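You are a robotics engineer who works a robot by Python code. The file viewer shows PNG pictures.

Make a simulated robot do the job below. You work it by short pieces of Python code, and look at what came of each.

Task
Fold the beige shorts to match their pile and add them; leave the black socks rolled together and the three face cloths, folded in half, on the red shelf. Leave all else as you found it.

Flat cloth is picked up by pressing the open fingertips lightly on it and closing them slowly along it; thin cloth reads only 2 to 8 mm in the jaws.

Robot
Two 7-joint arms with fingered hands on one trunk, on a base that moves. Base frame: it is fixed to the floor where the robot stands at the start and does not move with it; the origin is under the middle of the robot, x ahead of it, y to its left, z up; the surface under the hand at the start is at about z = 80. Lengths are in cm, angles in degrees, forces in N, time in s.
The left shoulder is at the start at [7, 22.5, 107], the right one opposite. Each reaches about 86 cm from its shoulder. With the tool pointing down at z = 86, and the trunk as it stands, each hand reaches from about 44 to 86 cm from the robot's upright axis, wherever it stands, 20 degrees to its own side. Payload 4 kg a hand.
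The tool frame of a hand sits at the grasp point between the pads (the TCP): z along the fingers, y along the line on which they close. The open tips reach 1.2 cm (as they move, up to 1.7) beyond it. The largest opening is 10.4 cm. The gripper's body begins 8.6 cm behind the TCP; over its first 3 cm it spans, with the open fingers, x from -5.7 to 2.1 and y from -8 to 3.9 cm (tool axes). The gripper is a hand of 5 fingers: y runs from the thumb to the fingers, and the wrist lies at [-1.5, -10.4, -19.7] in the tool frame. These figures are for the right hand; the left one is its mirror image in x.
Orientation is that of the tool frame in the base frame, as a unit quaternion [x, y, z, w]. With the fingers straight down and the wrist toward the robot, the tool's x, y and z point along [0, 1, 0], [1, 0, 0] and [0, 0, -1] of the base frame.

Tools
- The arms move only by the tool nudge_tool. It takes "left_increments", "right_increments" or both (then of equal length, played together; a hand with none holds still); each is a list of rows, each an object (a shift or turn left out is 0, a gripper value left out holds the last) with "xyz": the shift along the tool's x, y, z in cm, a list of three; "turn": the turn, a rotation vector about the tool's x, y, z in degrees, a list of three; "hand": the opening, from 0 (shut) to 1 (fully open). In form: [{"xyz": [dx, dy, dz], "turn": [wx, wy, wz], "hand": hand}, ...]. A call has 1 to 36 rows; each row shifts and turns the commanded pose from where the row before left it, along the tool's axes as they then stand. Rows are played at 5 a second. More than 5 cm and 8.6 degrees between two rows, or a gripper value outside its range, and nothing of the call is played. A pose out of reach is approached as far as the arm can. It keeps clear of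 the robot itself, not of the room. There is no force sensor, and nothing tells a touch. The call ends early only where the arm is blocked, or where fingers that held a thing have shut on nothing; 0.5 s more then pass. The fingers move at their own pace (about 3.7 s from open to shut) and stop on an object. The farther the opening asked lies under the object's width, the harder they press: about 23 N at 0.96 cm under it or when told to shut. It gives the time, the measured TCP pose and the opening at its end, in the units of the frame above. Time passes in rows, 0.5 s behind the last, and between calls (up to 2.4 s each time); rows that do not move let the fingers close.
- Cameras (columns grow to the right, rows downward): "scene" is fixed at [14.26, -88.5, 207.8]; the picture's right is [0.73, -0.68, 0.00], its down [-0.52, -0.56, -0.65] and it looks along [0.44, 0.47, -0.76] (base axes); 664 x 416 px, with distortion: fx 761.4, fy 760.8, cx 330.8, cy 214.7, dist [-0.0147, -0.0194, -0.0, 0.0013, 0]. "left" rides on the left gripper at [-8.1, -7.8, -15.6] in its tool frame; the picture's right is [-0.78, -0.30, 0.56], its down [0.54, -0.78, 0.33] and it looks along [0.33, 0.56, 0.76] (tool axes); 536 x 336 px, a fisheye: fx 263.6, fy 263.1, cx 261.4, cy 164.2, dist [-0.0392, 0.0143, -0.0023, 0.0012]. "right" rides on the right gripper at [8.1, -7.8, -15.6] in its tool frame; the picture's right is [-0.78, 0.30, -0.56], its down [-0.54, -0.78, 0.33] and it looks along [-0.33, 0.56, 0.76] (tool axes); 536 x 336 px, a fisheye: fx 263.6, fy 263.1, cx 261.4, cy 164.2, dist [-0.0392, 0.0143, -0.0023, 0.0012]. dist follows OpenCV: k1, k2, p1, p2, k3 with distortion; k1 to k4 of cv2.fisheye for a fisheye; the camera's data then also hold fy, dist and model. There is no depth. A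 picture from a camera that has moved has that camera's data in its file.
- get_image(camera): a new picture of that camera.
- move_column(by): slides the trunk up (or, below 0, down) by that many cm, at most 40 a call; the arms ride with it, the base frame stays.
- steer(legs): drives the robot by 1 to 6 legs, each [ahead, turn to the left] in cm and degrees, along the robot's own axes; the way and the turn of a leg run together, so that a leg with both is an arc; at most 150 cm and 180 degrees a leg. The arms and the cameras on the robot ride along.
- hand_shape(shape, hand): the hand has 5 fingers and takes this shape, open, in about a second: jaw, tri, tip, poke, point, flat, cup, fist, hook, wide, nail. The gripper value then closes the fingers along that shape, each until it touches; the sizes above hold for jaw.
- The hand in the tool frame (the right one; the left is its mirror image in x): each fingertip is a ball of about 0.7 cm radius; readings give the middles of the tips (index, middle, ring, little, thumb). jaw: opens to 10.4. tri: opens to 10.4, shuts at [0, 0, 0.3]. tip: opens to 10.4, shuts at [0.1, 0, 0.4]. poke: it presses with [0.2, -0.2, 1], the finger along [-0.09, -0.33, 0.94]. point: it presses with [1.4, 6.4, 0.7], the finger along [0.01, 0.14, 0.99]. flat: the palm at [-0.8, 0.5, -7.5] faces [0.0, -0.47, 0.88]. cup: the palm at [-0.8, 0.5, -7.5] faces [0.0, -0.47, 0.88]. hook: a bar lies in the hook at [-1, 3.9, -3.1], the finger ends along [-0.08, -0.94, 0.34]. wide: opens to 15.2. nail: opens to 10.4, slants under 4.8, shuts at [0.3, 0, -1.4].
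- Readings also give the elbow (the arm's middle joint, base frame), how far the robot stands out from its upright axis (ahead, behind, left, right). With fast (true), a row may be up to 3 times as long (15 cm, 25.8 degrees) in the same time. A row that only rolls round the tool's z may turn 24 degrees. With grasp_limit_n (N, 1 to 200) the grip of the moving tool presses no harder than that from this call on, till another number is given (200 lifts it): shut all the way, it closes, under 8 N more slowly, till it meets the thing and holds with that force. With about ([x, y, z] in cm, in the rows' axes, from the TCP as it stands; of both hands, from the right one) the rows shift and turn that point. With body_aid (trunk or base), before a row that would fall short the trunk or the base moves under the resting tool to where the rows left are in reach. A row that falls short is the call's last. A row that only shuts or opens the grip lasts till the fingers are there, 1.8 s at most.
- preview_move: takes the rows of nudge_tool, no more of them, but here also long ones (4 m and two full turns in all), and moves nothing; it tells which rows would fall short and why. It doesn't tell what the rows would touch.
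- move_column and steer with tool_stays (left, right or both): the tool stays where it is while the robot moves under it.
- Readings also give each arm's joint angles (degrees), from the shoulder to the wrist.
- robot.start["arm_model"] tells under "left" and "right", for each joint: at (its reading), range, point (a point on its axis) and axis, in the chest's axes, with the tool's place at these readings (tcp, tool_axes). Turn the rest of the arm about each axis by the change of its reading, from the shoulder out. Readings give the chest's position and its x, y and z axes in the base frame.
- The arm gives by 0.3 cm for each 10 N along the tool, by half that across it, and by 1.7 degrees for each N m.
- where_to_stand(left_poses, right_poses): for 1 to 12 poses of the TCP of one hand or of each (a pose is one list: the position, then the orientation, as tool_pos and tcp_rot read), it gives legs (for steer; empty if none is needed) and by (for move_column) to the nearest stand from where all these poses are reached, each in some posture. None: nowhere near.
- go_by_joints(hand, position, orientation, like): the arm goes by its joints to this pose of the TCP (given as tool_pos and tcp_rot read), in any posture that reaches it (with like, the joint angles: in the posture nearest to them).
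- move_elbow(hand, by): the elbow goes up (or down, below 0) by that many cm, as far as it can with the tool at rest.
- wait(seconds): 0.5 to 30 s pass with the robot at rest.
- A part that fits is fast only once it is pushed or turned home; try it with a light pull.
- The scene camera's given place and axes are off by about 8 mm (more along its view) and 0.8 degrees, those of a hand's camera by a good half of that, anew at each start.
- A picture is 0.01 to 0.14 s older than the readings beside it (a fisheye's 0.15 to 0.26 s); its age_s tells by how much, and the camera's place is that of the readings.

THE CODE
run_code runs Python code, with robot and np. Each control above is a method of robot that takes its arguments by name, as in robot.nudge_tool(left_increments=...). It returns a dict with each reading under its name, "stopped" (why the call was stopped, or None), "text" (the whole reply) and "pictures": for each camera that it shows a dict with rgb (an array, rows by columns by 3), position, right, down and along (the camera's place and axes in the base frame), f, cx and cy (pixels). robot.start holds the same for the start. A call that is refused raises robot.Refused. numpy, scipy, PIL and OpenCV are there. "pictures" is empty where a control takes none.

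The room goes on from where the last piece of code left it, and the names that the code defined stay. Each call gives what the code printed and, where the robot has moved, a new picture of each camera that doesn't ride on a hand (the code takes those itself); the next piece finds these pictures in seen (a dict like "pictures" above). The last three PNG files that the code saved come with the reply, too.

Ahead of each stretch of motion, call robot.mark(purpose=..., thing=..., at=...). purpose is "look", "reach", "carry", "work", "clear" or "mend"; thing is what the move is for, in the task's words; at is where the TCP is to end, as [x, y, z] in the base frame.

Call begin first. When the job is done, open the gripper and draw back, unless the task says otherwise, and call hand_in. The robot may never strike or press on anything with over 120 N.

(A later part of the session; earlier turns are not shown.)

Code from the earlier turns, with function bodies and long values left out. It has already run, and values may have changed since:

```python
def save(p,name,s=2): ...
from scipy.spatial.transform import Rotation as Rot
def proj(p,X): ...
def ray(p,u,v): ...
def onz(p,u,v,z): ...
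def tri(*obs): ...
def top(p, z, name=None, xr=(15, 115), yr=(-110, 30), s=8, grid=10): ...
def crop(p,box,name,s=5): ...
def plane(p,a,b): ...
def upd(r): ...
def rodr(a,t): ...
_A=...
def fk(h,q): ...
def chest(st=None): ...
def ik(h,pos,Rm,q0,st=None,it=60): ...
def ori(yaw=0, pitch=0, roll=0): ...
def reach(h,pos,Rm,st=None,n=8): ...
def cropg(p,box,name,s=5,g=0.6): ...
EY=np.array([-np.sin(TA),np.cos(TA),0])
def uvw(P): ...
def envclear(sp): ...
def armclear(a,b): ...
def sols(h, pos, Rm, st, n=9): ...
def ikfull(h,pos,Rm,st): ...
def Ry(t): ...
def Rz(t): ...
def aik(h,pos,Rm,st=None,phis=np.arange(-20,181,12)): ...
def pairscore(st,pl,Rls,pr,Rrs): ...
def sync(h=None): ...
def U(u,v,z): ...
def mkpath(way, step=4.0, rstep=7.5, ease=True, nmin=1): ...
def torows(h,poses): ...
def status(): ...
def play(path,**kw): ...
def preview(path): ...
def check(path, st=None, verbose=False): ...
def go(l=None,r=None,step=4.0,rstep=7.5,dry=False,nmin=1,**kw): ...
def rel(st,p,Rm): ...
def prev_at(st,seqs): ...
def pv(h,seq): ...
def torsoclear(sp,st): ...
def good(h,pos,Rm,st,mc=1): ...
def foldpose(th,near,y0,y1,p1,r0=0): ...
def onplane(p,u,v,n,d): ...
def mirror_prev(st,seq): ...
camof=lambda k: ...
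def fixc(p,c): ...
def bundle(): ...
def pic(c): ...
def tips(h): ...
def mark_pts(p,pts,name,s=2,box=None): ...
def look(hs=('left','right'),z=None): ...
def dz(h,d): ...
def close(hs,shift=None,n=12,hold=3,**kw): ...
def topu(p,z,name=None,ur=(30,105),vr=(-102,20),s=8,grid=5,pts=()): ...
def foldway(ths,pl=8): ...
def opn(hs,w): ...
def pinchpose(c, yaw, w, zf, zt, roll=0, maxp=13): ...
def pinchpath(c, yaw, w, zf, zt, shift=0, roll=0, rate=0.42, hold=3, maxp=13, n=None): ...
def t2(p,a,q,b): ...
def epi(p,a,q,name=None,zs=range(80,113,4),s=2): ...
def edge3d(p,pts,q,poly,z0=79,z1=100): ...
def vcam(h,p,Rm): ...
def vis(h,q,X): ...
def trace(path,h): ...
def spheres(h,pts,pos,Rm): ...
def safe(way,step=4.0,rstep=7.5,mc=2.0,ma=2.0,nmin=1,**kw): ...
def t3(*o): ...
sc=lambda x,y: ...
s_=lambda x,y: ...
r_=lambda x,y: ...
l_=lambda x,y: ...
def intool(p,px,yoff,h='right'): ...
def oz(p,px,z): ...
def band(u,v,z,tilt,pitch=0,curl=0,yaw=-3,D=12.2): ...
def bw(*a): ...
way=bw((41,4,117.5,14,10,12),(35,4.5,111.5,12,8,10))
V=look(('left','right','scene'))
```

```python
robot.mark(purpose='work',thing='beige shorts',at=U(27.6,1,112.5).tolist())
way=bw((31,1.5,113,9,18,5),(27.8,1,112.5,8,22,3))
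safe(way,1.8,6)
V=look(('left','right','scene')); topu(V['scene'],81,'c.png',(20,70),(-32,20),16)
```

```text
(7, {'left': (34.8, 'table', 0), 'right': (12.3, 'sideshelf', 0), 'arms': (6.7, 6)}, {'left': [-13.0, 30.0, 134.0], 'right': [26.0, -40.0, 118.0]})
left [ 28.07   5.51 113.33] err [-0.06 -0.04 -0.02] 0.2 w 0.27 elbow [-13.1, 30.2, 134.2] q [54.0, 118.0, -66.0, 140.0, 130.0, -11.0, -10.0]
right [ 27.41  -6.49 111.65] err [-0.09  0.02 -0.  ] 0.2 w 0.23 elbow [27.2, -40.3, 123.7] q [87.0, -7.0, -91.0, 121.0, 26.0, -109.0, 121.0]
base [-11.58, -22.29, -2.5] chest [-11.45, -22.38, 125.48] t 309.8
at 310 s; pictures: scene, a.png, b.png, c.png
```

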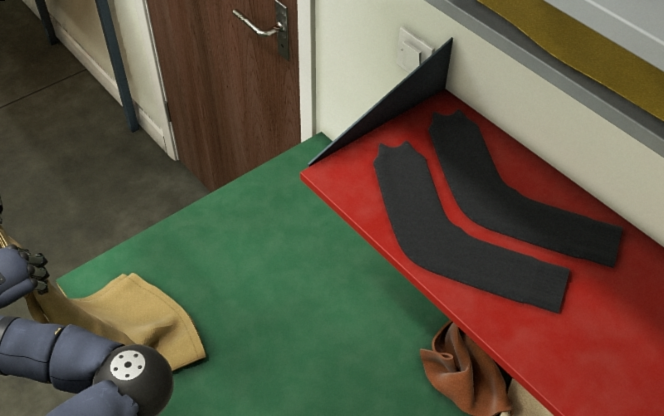

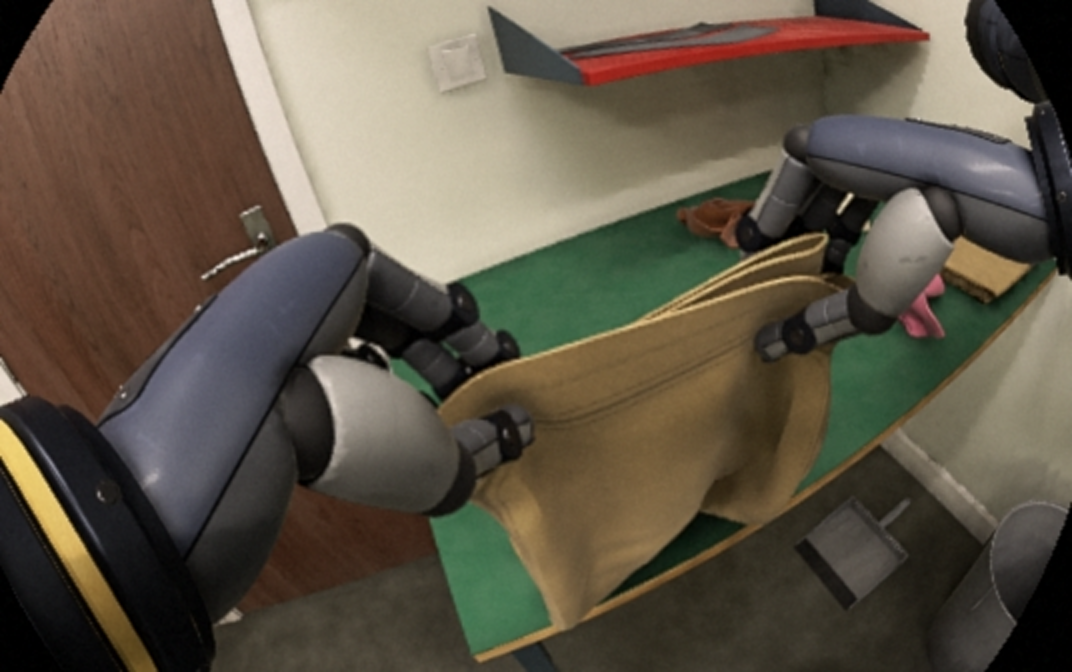

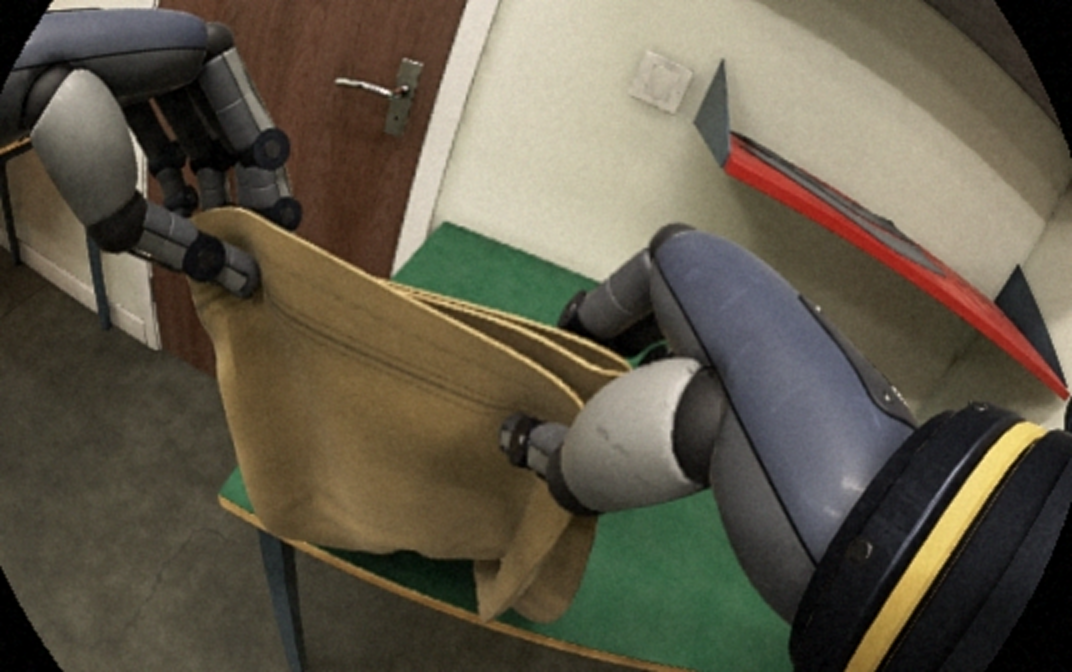

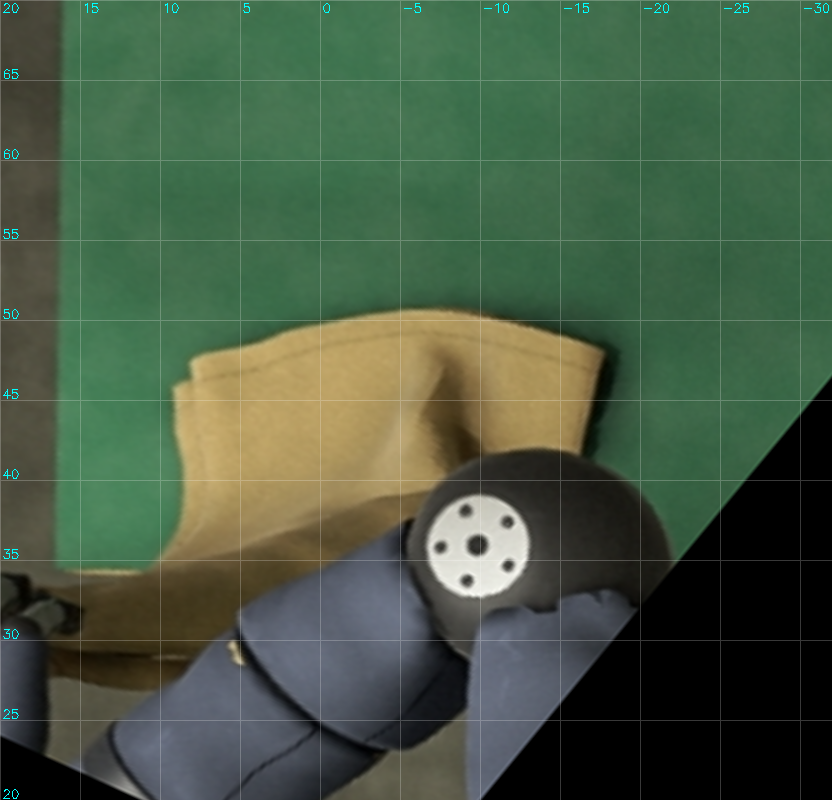

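```python
way=bw((25.5,1,114,8,18,3))
ok=safe(way,2.0,6)
V=look(('left','right','scene')); topu(V['scene'],81,'c.png',(20,70),(-32,20),16)
```

```text
(2, {'left': (36.4, 'table', 0), 'right': (13.0, 'sideshelf', 0), 'arms': (6.7, 0)}, {'left': [-15.0, 29.0, 136.0], 'right': [27.0, -40.0, 124.0]})
left [ 25.69   5.68 114.87] err [-0.14  0.01  0.02] 0.5 w 0.27 elbow [-15.6, 28.8, 135.8] q [55.0, 124.0, -62.0, 142.0, 133.0, -17.0, -6.0]
right [ 25.09  -6.36 113.12] err [-0.11  0.03 -0.03] 0.3 w 0.23 elbow [27.2, -39.6, 126.4] q [92.0, -8.0, -88.0, 123.0, 35.0, -109.0, 125.0]
base [-11.58, -22.29, -2.5] chest [-11.48, -22.37, 125.43] t 311.3
at 312 s; pictures: scene, a.png, b.png, c.png
```

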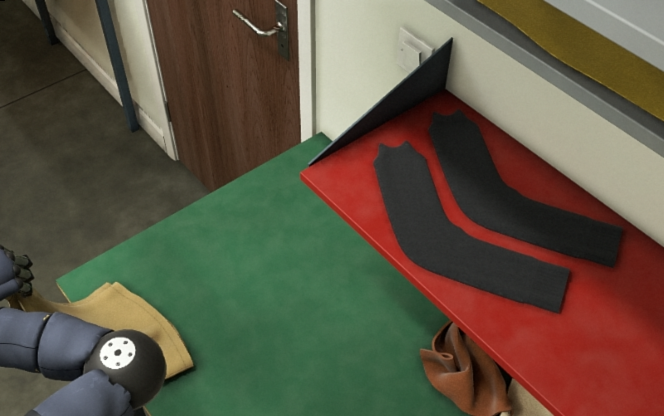

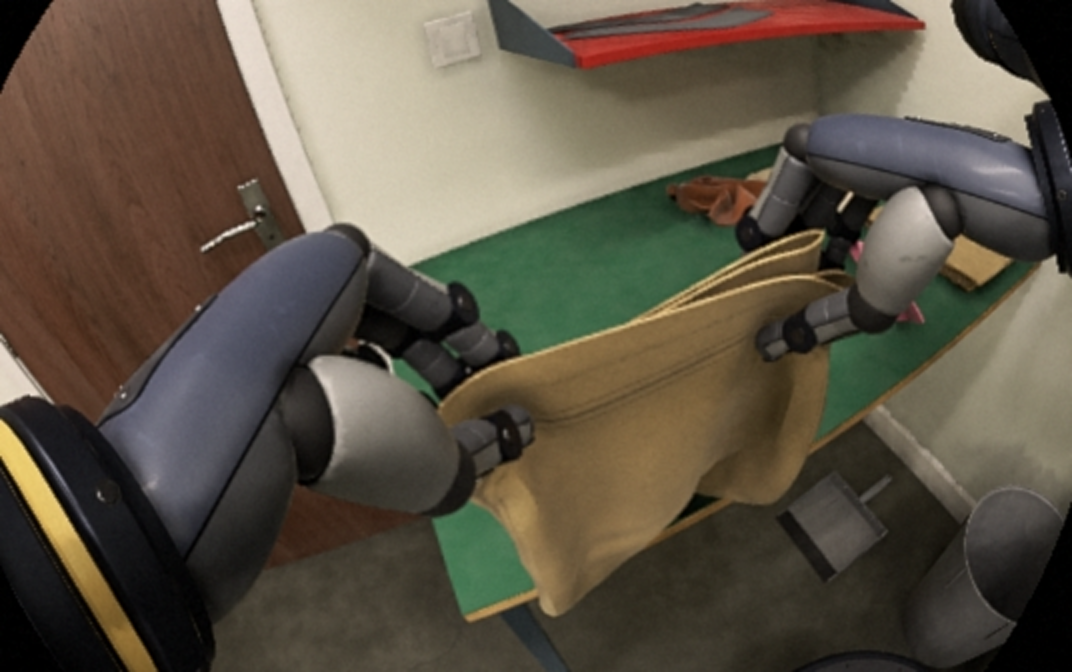

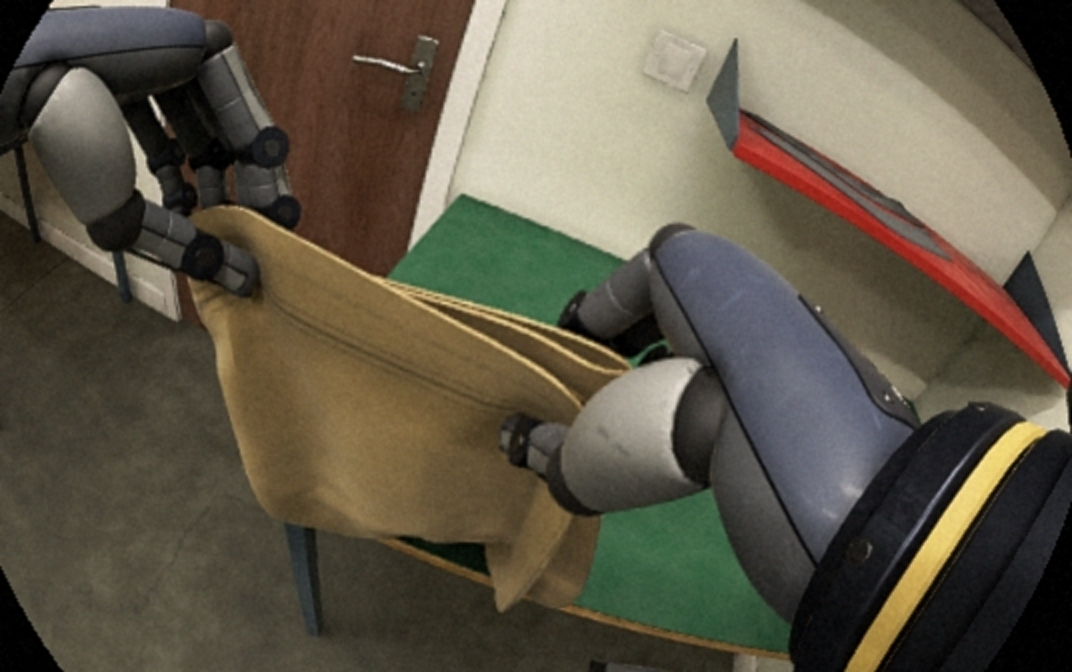

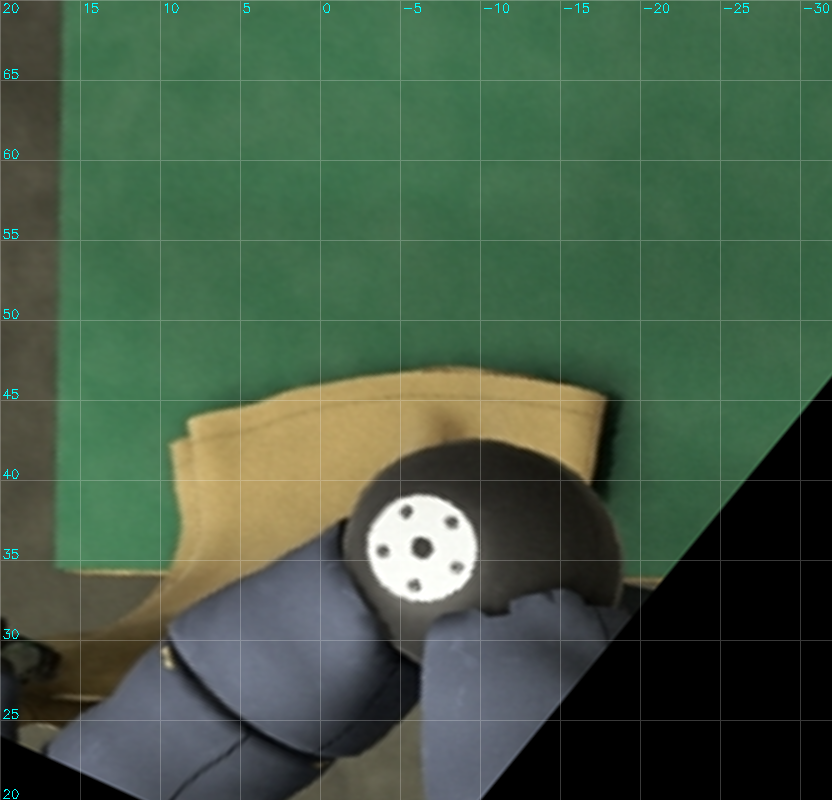

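```python
way=bw((37,1,119,11,10,8),(49,1,120,11,2,10))
full=bw((37,1,119,11,10,8),(49,1,120,11,2,10),(53,1,110,8,-5,6),(53,1,98,4,-10,3),(50.5,1,88,0,-15,0))
print(check(mkpath(full)),preview(mkpath(full))[:200])
robot.mark(purpose='work',thing='beige shorts',at=U(49,1,120).tolist())
ok=safe(way,2.2,6)
V=look(('left','right','scene')); cropg(V['scene'],(50,200,250,400),'c.png',5,0.8)
```

```text
(16, {'left': (8.0, 'table', 15), 'right': (9.6, 'table', 15), 'arms': (5.8, 15), 'left_unreach': (13.5, 15)}, {'left': [21.0, 20.0, 135.0], 'right': [25.0, -37.0, 115.0]}) every row is in reach
left fingertips at the last pose, as now bent (base frame): [[52.0, 3.4, 87.9], [51.5, 5.0, 86.9], [50.8, 6.6, 86.3], [51.1, 8.5, 86.3], [50.6, 4.2, 88.3]]
right fingertips at th
(13, {'left': (32.6, 'red', 12), 'right': (11.1, 'sideshelf', 8), 'arms': (6.8, 0)}, {'left': [12.0, 25.0, 141.0], 'right': [28.0, -46.0, 127.0]})
left [ 49.31   4.4  121.26] err [0.01 0.03 0.1 ] 0.4 w 0.27 elbow [11.5, 24.9, 140.7] q [-38.0, 127.0, 35.0, 86.0, 144.0, -45.0, 3.0]
right [ 48.63  -7.59 118.82] err [-0.04 -0.   -0.02] 0.1 w 0.23 elbow [27.4, -46.9, 129.1] q [96.0, 4.0, -80.0, 79.0, 63.0, -66.0, 78.0]
base [-11.58, -22.29, -2.5] chest [-11.44, -22.38, 125.44] t 315.3
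at 317 s; pictures: scene, a.png, b.png, c.png
```

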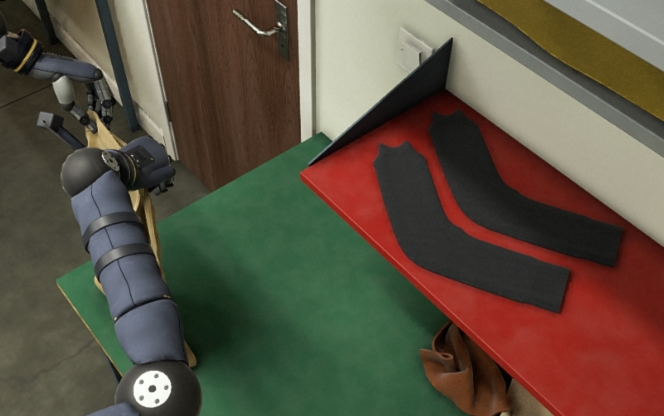

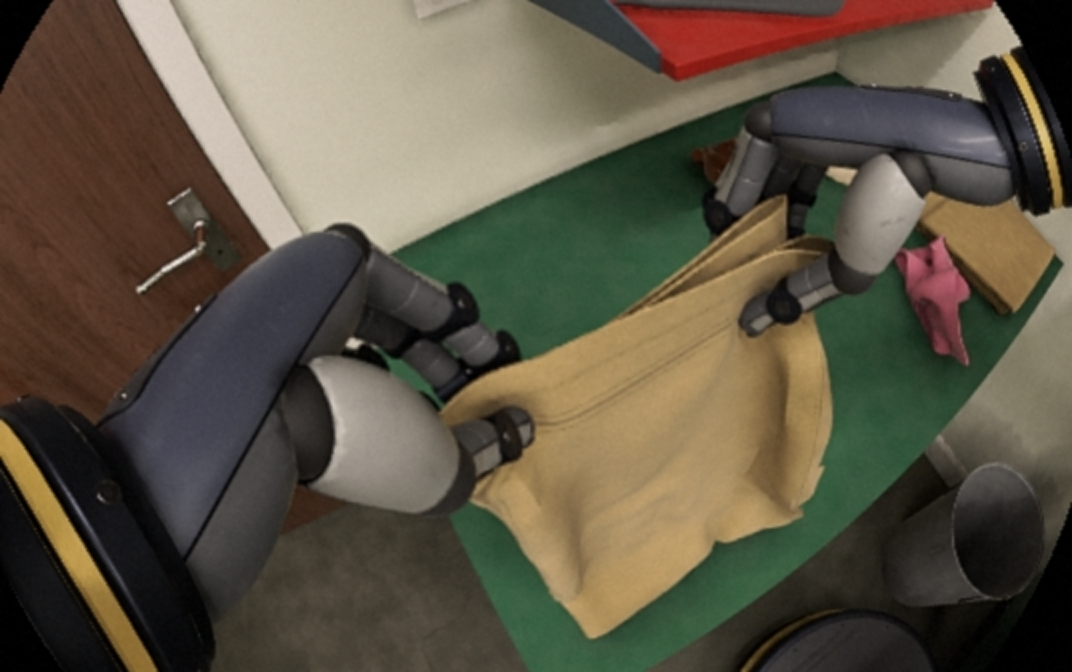

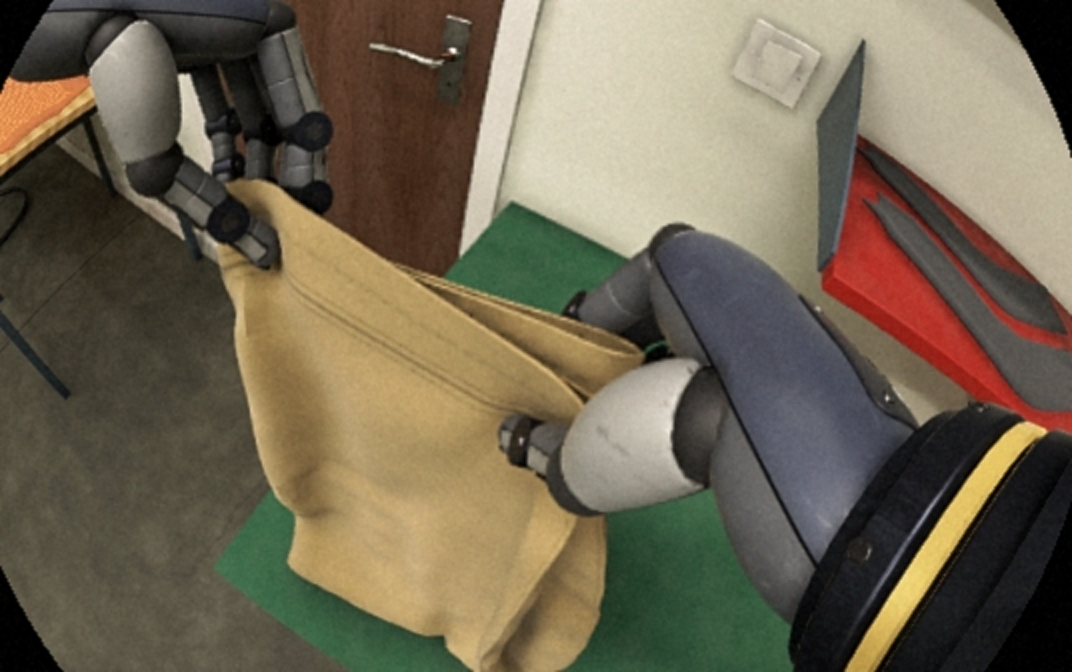

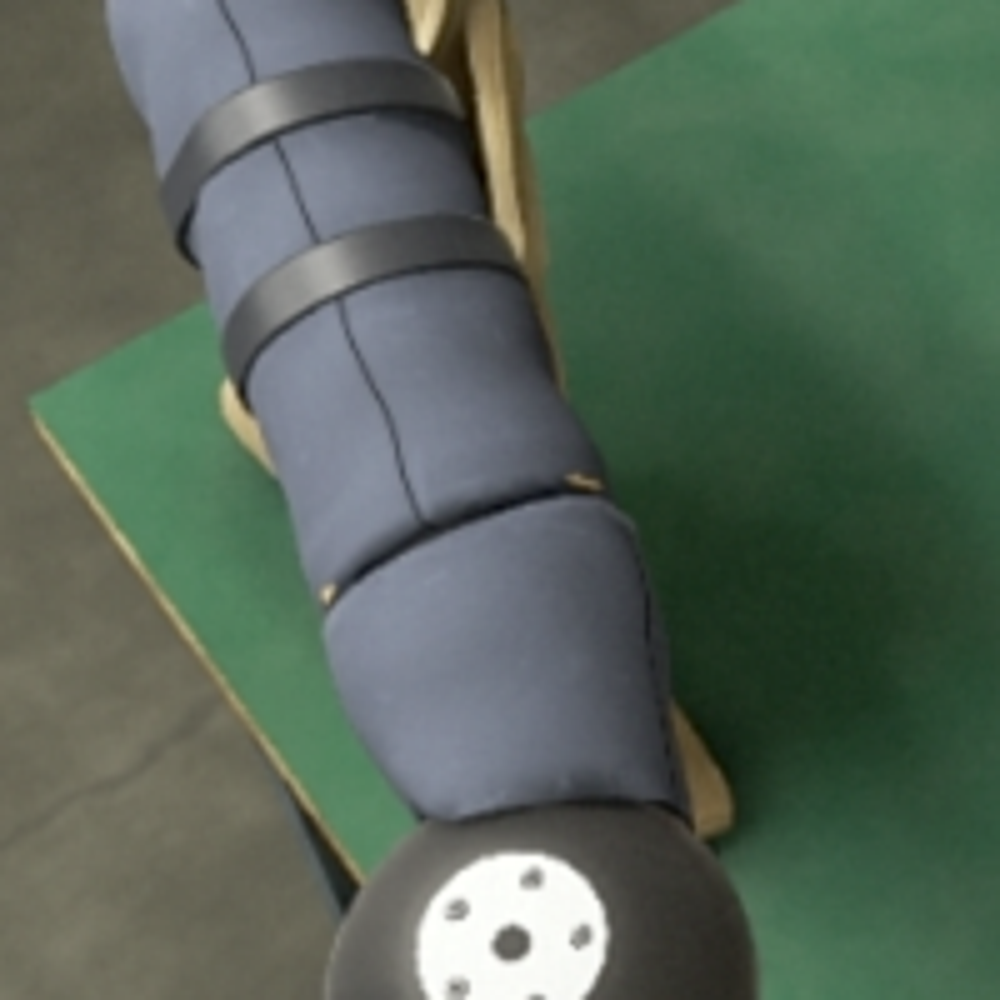

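```python
L_,R_=V['left'],V['right']
for px in [(595,637),(718,540),(800,515),(822,467),(790,500)]: print('L',px,oz(L_,px,81),oz(L_,px,85))
for px in [(290,565),(445,635),(478,671),(555,671),(603,600)]: print('R',px,oz(R_,px,81),oz(R_,px,85))
cropg(L_,(300,150,440,300),'a.png',7,0.8); cropg(R_,(200,240,320,336),'b.png',8,0.8)
print({h:_A[h]['rg'].tolist() for h in ('left',)})
```

```text
L (595, 637) [41.   9.1 81. ] [41.  9. 85.]
L (718, 540) [43.  -7.5 81. ] [42.9 -6.4 85. ]
L (800, 515) [ 39.6 -17.   81. ] [ 39.6 -15.2  85. ]
L (822, 467) [ 42.4 -22.9  81. ] [ 42.3 -20.8  85. ]
L (790, 500) [ 41.7 -17.1  81. ] [ 41.7 -15.3  85. ]
R (290, 565) [40.8  9.6 81. ] [40.7  8.5 85. ]
R (445, 635) [43.1 -7.6 81. ] [42.9 -7.4 85. ]
R (478, 671) [ 41.2 -12.2  81. ] [ 41.2 -11.8  85. ]
R (555, 671) [ 44.7 -19.3  81. ] [ 44.3 -18.3  85. ]
R (603, 600) [ 54.1 -20.7  81. ] [ 53.1 -19.6  85. ]
{'left': [[-66.0, 170.0], [-23.0, 147.0], [-147.0, 147.0], [2.0, 144.0], [-164.0, 164.0], [-115.0, 115.0], [-172.0, 172.0]]}
at 317 s; pictures: a.png, b.png
```

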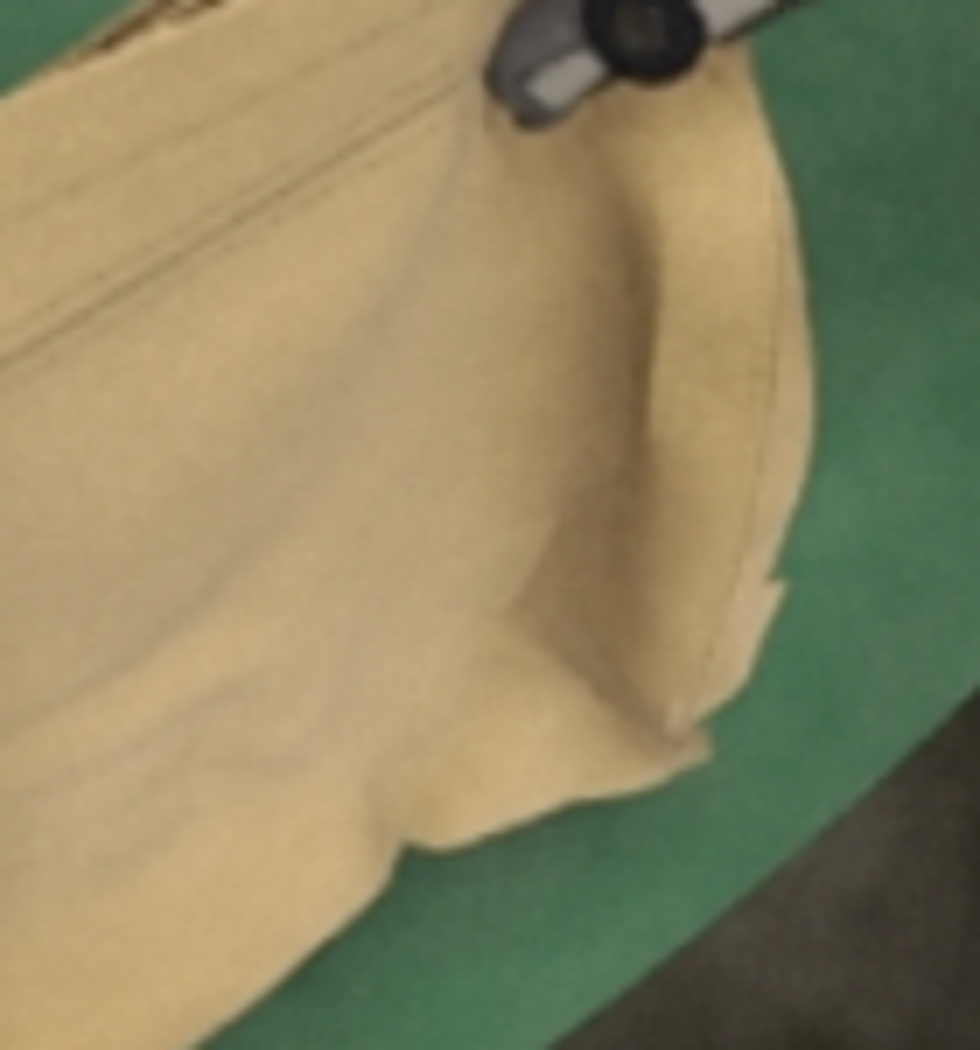

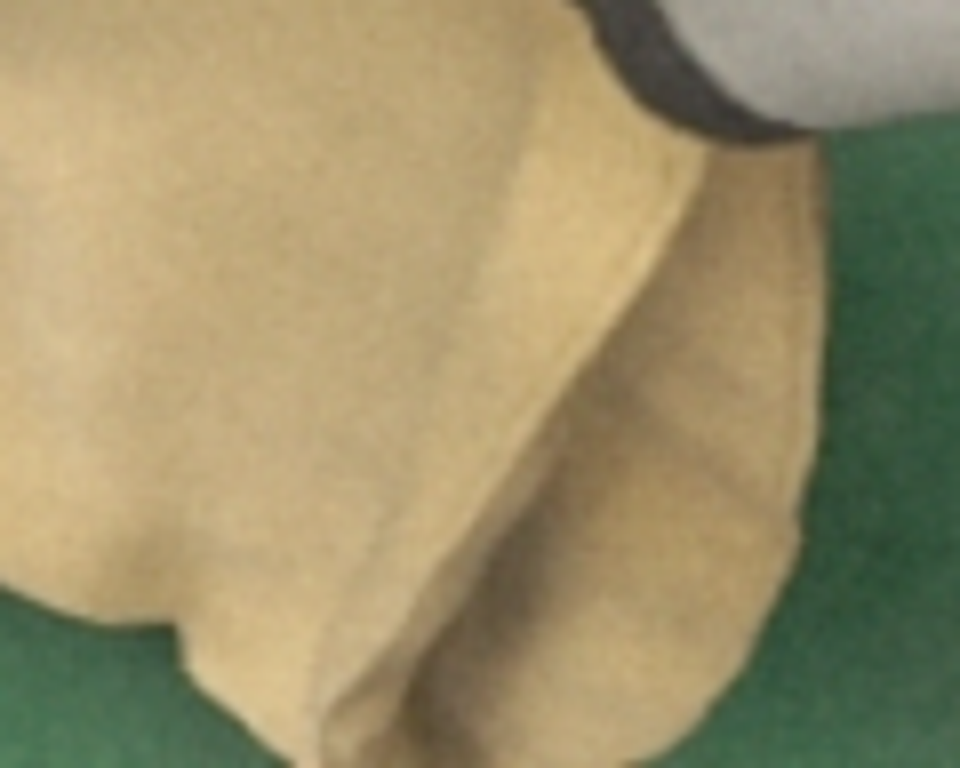

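```python
cropg(L_,(255,250,375,330),'a.png',9,1.0); cropg(R_,(125,240,245,336),'b.png',9,1.0); cropg(V['scene'],(80,260,120,310),'c.png',14,1.0)
```

```text
at 317 s; pictures: a.png, b.png, c.png
```

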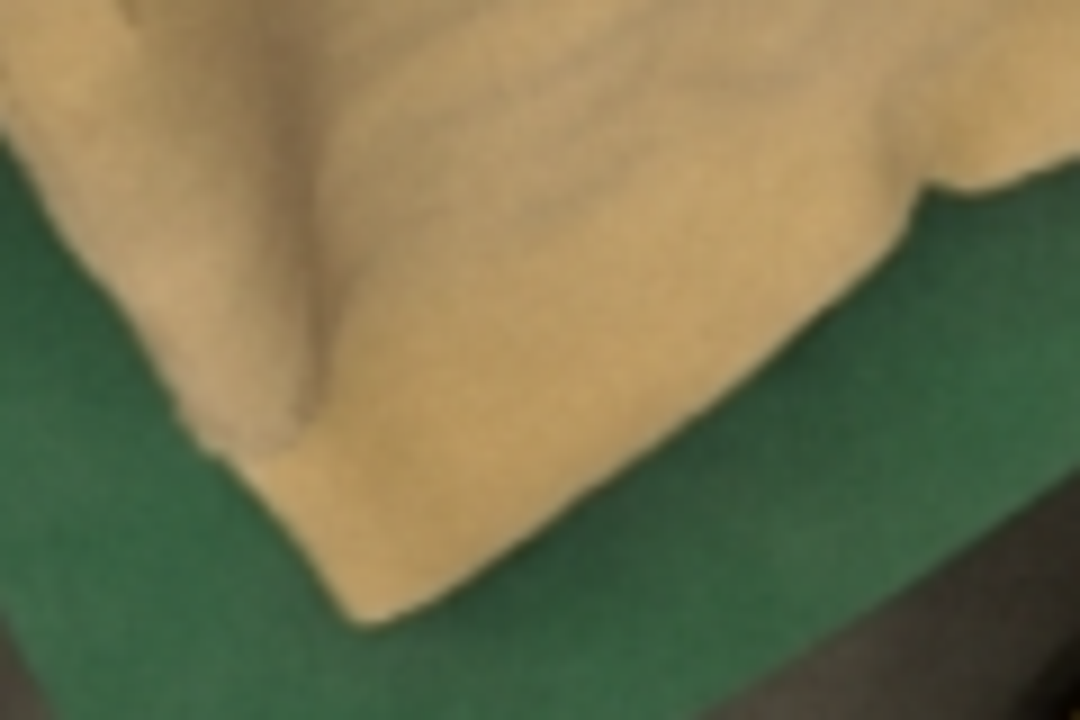

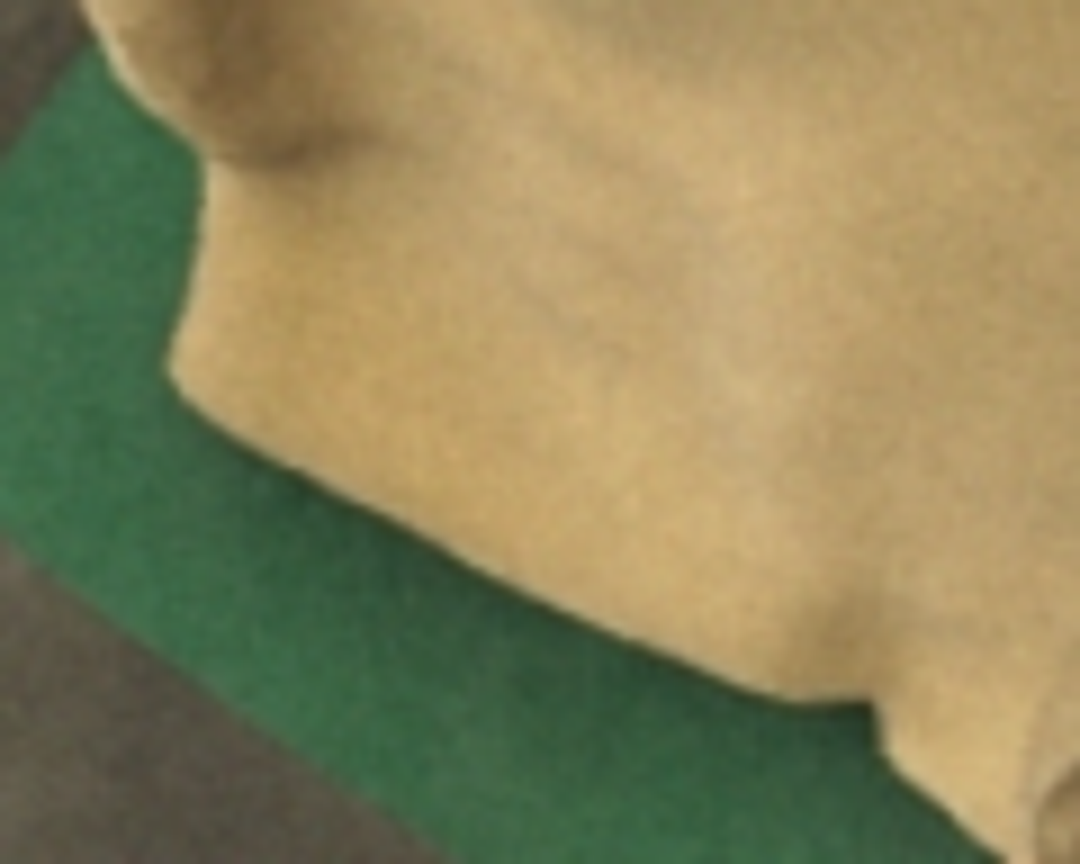

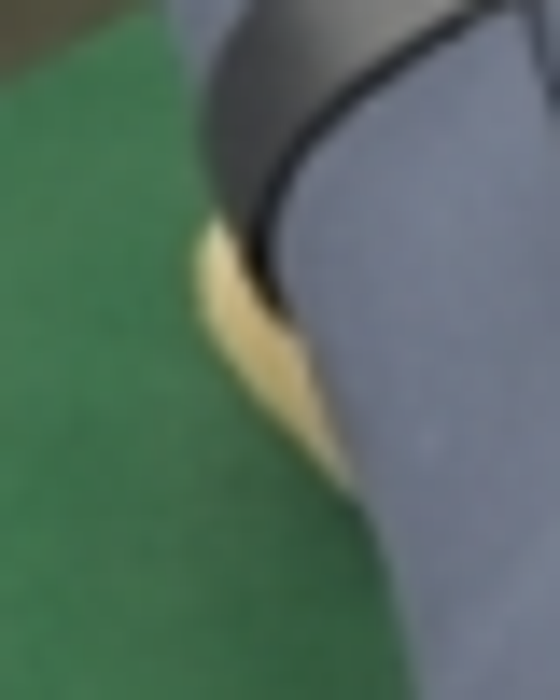

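```python
way=bw((52,1,111,8,-4,7),(52.5,1,101,4,-8,4))
robot.mark(purpose='work',thing='beige shorts',at=U(50,1,87.5).tolist())
ok=safe(way,2.0,6)
V=look(('left','right','scene')); cropg(V['scene'],(30,220,250,416),'c.png',5,0.8)
```

```text
(12, {'left': (22.0, 'table', 11), 'right': (11.7, 'sideshelf', 0), 'arms': (7.0, 11), 'left_unreach': (0.6, 11)}, {'left': [19.0, 23.0, 134.0], 'right': [27.0, -42.0, 121.0]})
left [ 52.68   4.31 101.65] err [-0.12  0.03  0.22] 0.4 w 0.27 elbow [19.1, 22.6, 133.2] q [-67.0, 132.0, 35.0, 75.0, 164.0, -31.0, -12.0]
right [ 52.04  -7.87 100.53] err [-0.12  0.   -0.04] 0.2 w 0.23 elbow [27.2, -41.7, 121.5] q [83.0, -5.0, -89.0, 58.0, 63.0, -60.0, 72.0]
base [-11.58, -22.29, -2.5] chest [-11.45, -22.39, 125.55] t 319.8
at 320 s; pictures: scene, a.png, b.png, c.png
```

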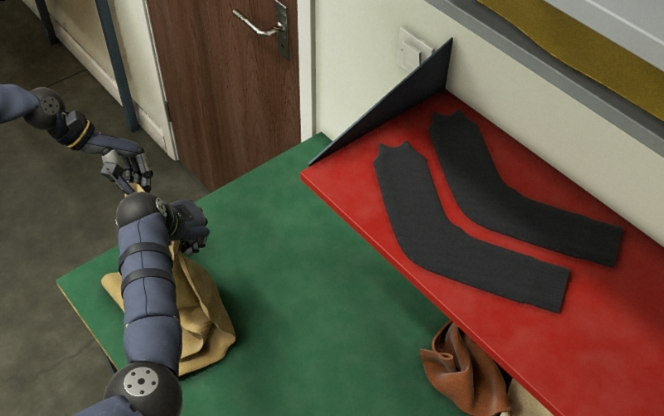

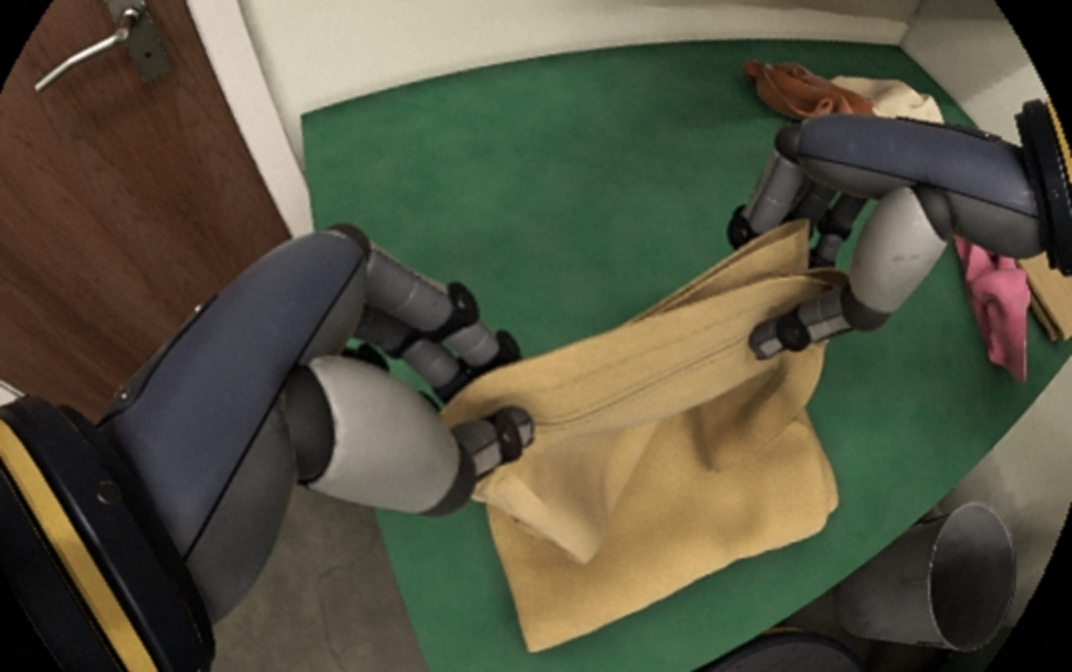

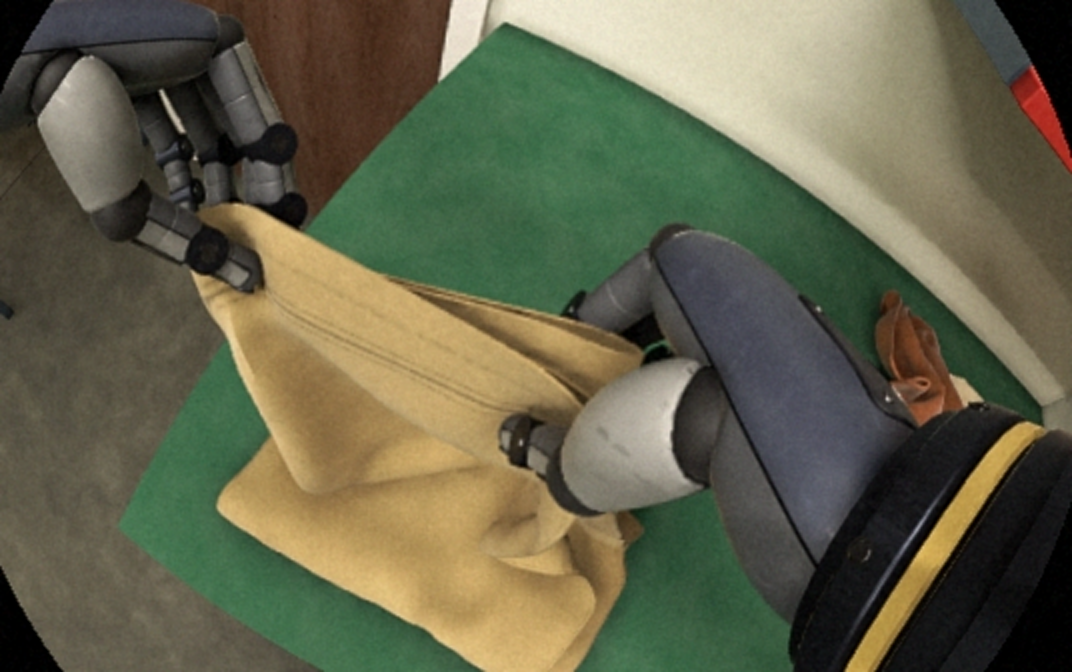

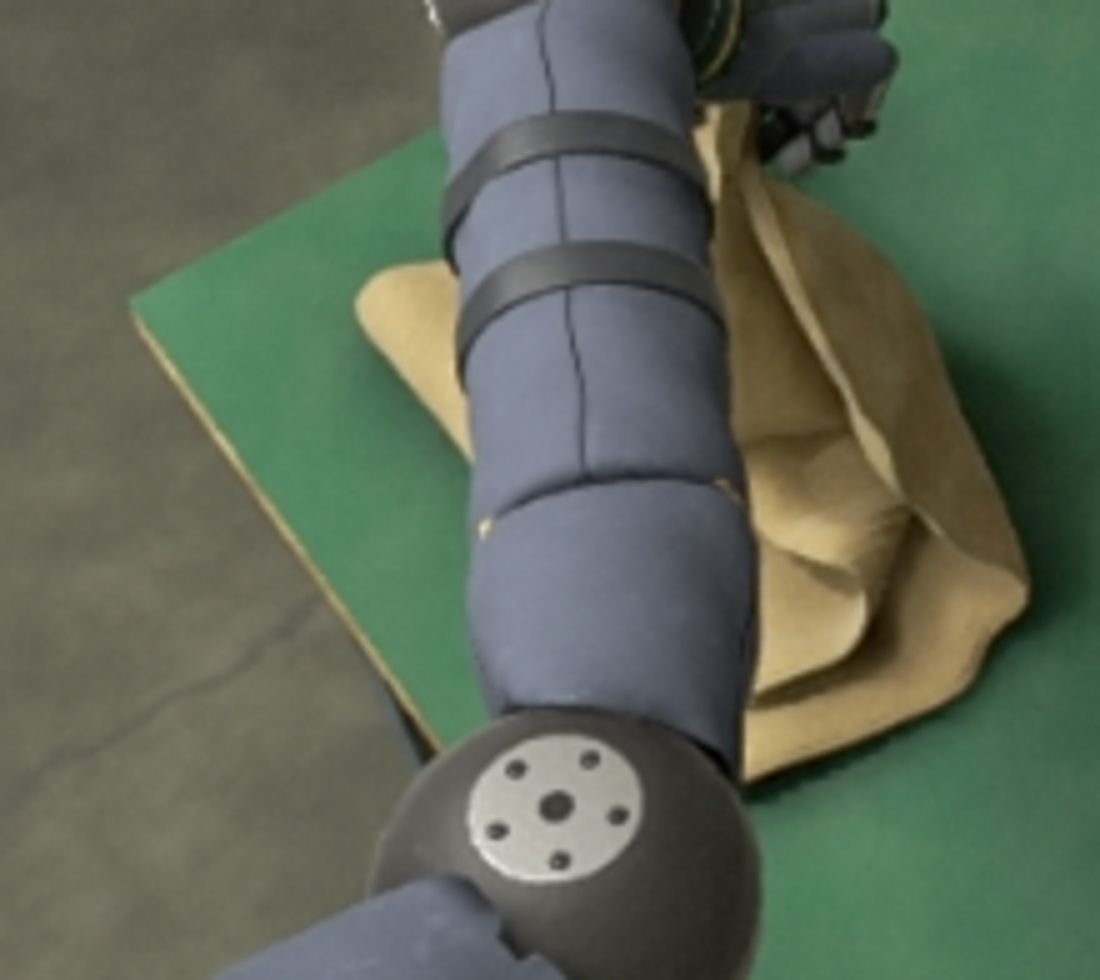

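```python
way=bw((45,0,113,8,0,5),(35,-2,122,12,5,8),(26,-4,124.5,13,5,10))
p=mkpath(way,3,6); print(check(p)); print(preview(p)[:300])
# side grips reach test
def side(h,u,v,z,tilt=0,rot=0):
    s=1 if h=='left' else -1
    return U(u,v,z),Rot.from_rotvec(EY*np.radians(rot)).as_matrix()@ori(-3+tilt*s,0,-90*s)
for cz in (108,101,95):
  for h,v in (('left',-10),('right',-32)):
    P,Rm=side(h,32.3,v,74.3); g=aik(h,P,Rm,(-11.58,-22.29,-2.5,cz))
    print(cz,h,Rm[:,2].round(2),Rm[:,0].round(2),[(o[1][4,:3].round().tolist(),round(o[2])) for o in g][:8])
```

```text
(14, {'left': (23.3, 'table', 0), 'right': (9.1, 'sideshelf', 10), 'arms': (7.0, 0)}, {'left': [-11.0, 25.0, 146.0], 'right': [26.0, -51.0, 134.0]})
every row is in reach
left fingertips at the last pose, as now bent (base frame): [[27.0, -0.7, 125.8], [27.1, 1.1, 125.1], [27.0, 2.9, 124.8], [27.6, 4.6, 125.2], [25.7, 0.4, 126.0]]
right fingertips at the last pose, as now bent (base frame): [[26.5, -10.8, 122.9], [26.5, -12.1, 122.3], [26.1, -13
108 left [-0.05 -1.   -0.  ] [ 0.  0. -1.] [([-5.0, -6.0, 75.0], 11), ([-7.0, -2.0, 75.0], 19), ([-8.0, 3.0, 75.0], 28), ([-9.0, 8.0, 76.0], 36), ([-8.0, 12.0, 78.0], 45), ([-7.0, 17.0, 80.0], 35), ([-5.0, 20.0, 82.0], 18), ([-2.0, 23.0, 85.0], 35)]
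108 right [ 0.05  1.   -0.  ] [0. 0. 1.] [([-8.0, -38.0, 76.0], 10), ([-10.0, -43.0, 75.0], 18), ([-11.0, -47.0, 76.0], 27), ([-12.0, -52.0, 76.0], 36), ([-11.0, -57.0, 78.0], 43), ([-10.0, -61.0, 79.0], 35), ([-8.0, -65.0, 82.0], 15), ([-5.0, -68.0, 84.0], 43)]
101 left [-0.05 -1.   -0.  ] [ 0.  0. -1.] [([-4.0, -6.0, 69.0], 10), ([-7.0, -2.0, 68.0], 19), ([-8.0, 3.0, 68.0], 28), ([-9.0, 9.0, 69.0], 32), ([-8.0, 14.0, 71.0], 32), ([-7.0, 18.0, 74.0], 32), ([-5.0, 22.0, 77.0], 30), ([-3.0, 25.0, 80.0], 5)]
101 right [ 0.05  1.   -0.  ] [0. 0. 1.] [([-8.0, -37.0, 69.0], 8), ([-10.0, -42.0, 68.0], 18), ([-11.0, -48.0, 69.0], 27), ([-12.0, -53.0, 69.0], 30), ([-11.0, -58.0, 71.0], 30), ([-10.0, -63.0, 73.0], 30), ([-8.0, -67.0, 76.0], 30), ([-6.0, -70.0, 79.0], 29)]
95 left [-0.05 -1.   -0.  ] [ 0.  0. -1.] [([-3.0, -6.0, 63.0], 10), ([-5.0, -1.0, 62.0], 19), ([-7.0, 4.0, 62.0], 23), ([-7.0, 9.0, 64.0], 23), ([-7.0, 15.0, 66.0], 23), ([-6.0, 19.0, 68.0], 23), ([-5.0, 23.0, 72.0], 23), ([-3.0, 27.0, 76.0], 17)]
95 right [ 0.05  1.   -0.  ] [0. 0. 1.] [([-6.0, -37.0, 63.0], 8), ([-8.0, -43.0, 62.0], 18), ([-10.0, -48.0, 62.0], 21), ([-10.0, -54.0, 63.0], 21), ([-10.0, -59.0, 65.0], 21), ([-10.0, -64.0, 68.0], 21), ([-8.0, -68.0, 71.0], 21), ([-6.0, -72.0, 75.0], 19)]
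at 320 s; pictures: scene
```

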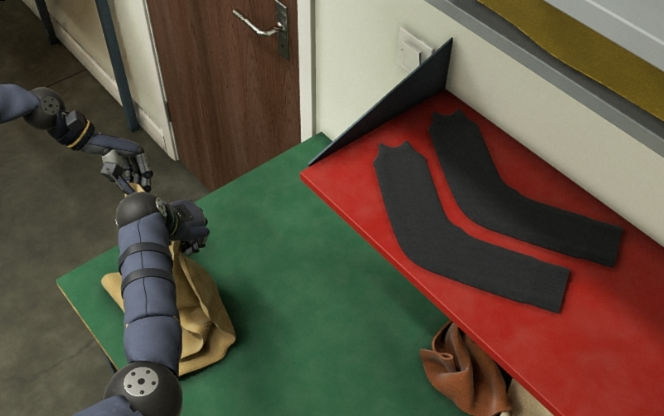

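```python
robot.mark(purpose='mend',thing='beige shorts',at=U(25,-12,108).tolist())
way=bw((45,0,113,8,0,5),(35,-2,122,12,5,8),(26,-4,125.5,13,5,10))
ok=safe(way,3,6)
V=look(('left','right'))
```

```text
(14, {'left': (23.3, 'table', 0), 'right': (9.1, 'sideshelf', 10), 'arms': (7.0, 0)}, {'left': [-11.0, 25.0, 146.0], 'right': [26.0, -51.0, 135.0]})
left [ 25.94   0.52 126.95] err [-0.12 -0.04  0.08] 0.4 w 0.27 elbow [-8.8, 29.0, 140.1] q [31.0, 119.0, -4.0, 131.0, 133.0, -49.0, 28.0]
right [ 25.34 -11.28 124.11] err [-0.1   0.03 -0.02] 0.3 w 0.23 elbow [25.8, -50.7, 134.9] q [106.0, 11.0, -72.0, 125.0, 65.0, -90.0, 115.0]
base [-11.58, -22.29, -2.5] chest [-11.44, -22.4, 125.5] t 323.2
at 324 s; pictures: scene, a.png, b.png
```

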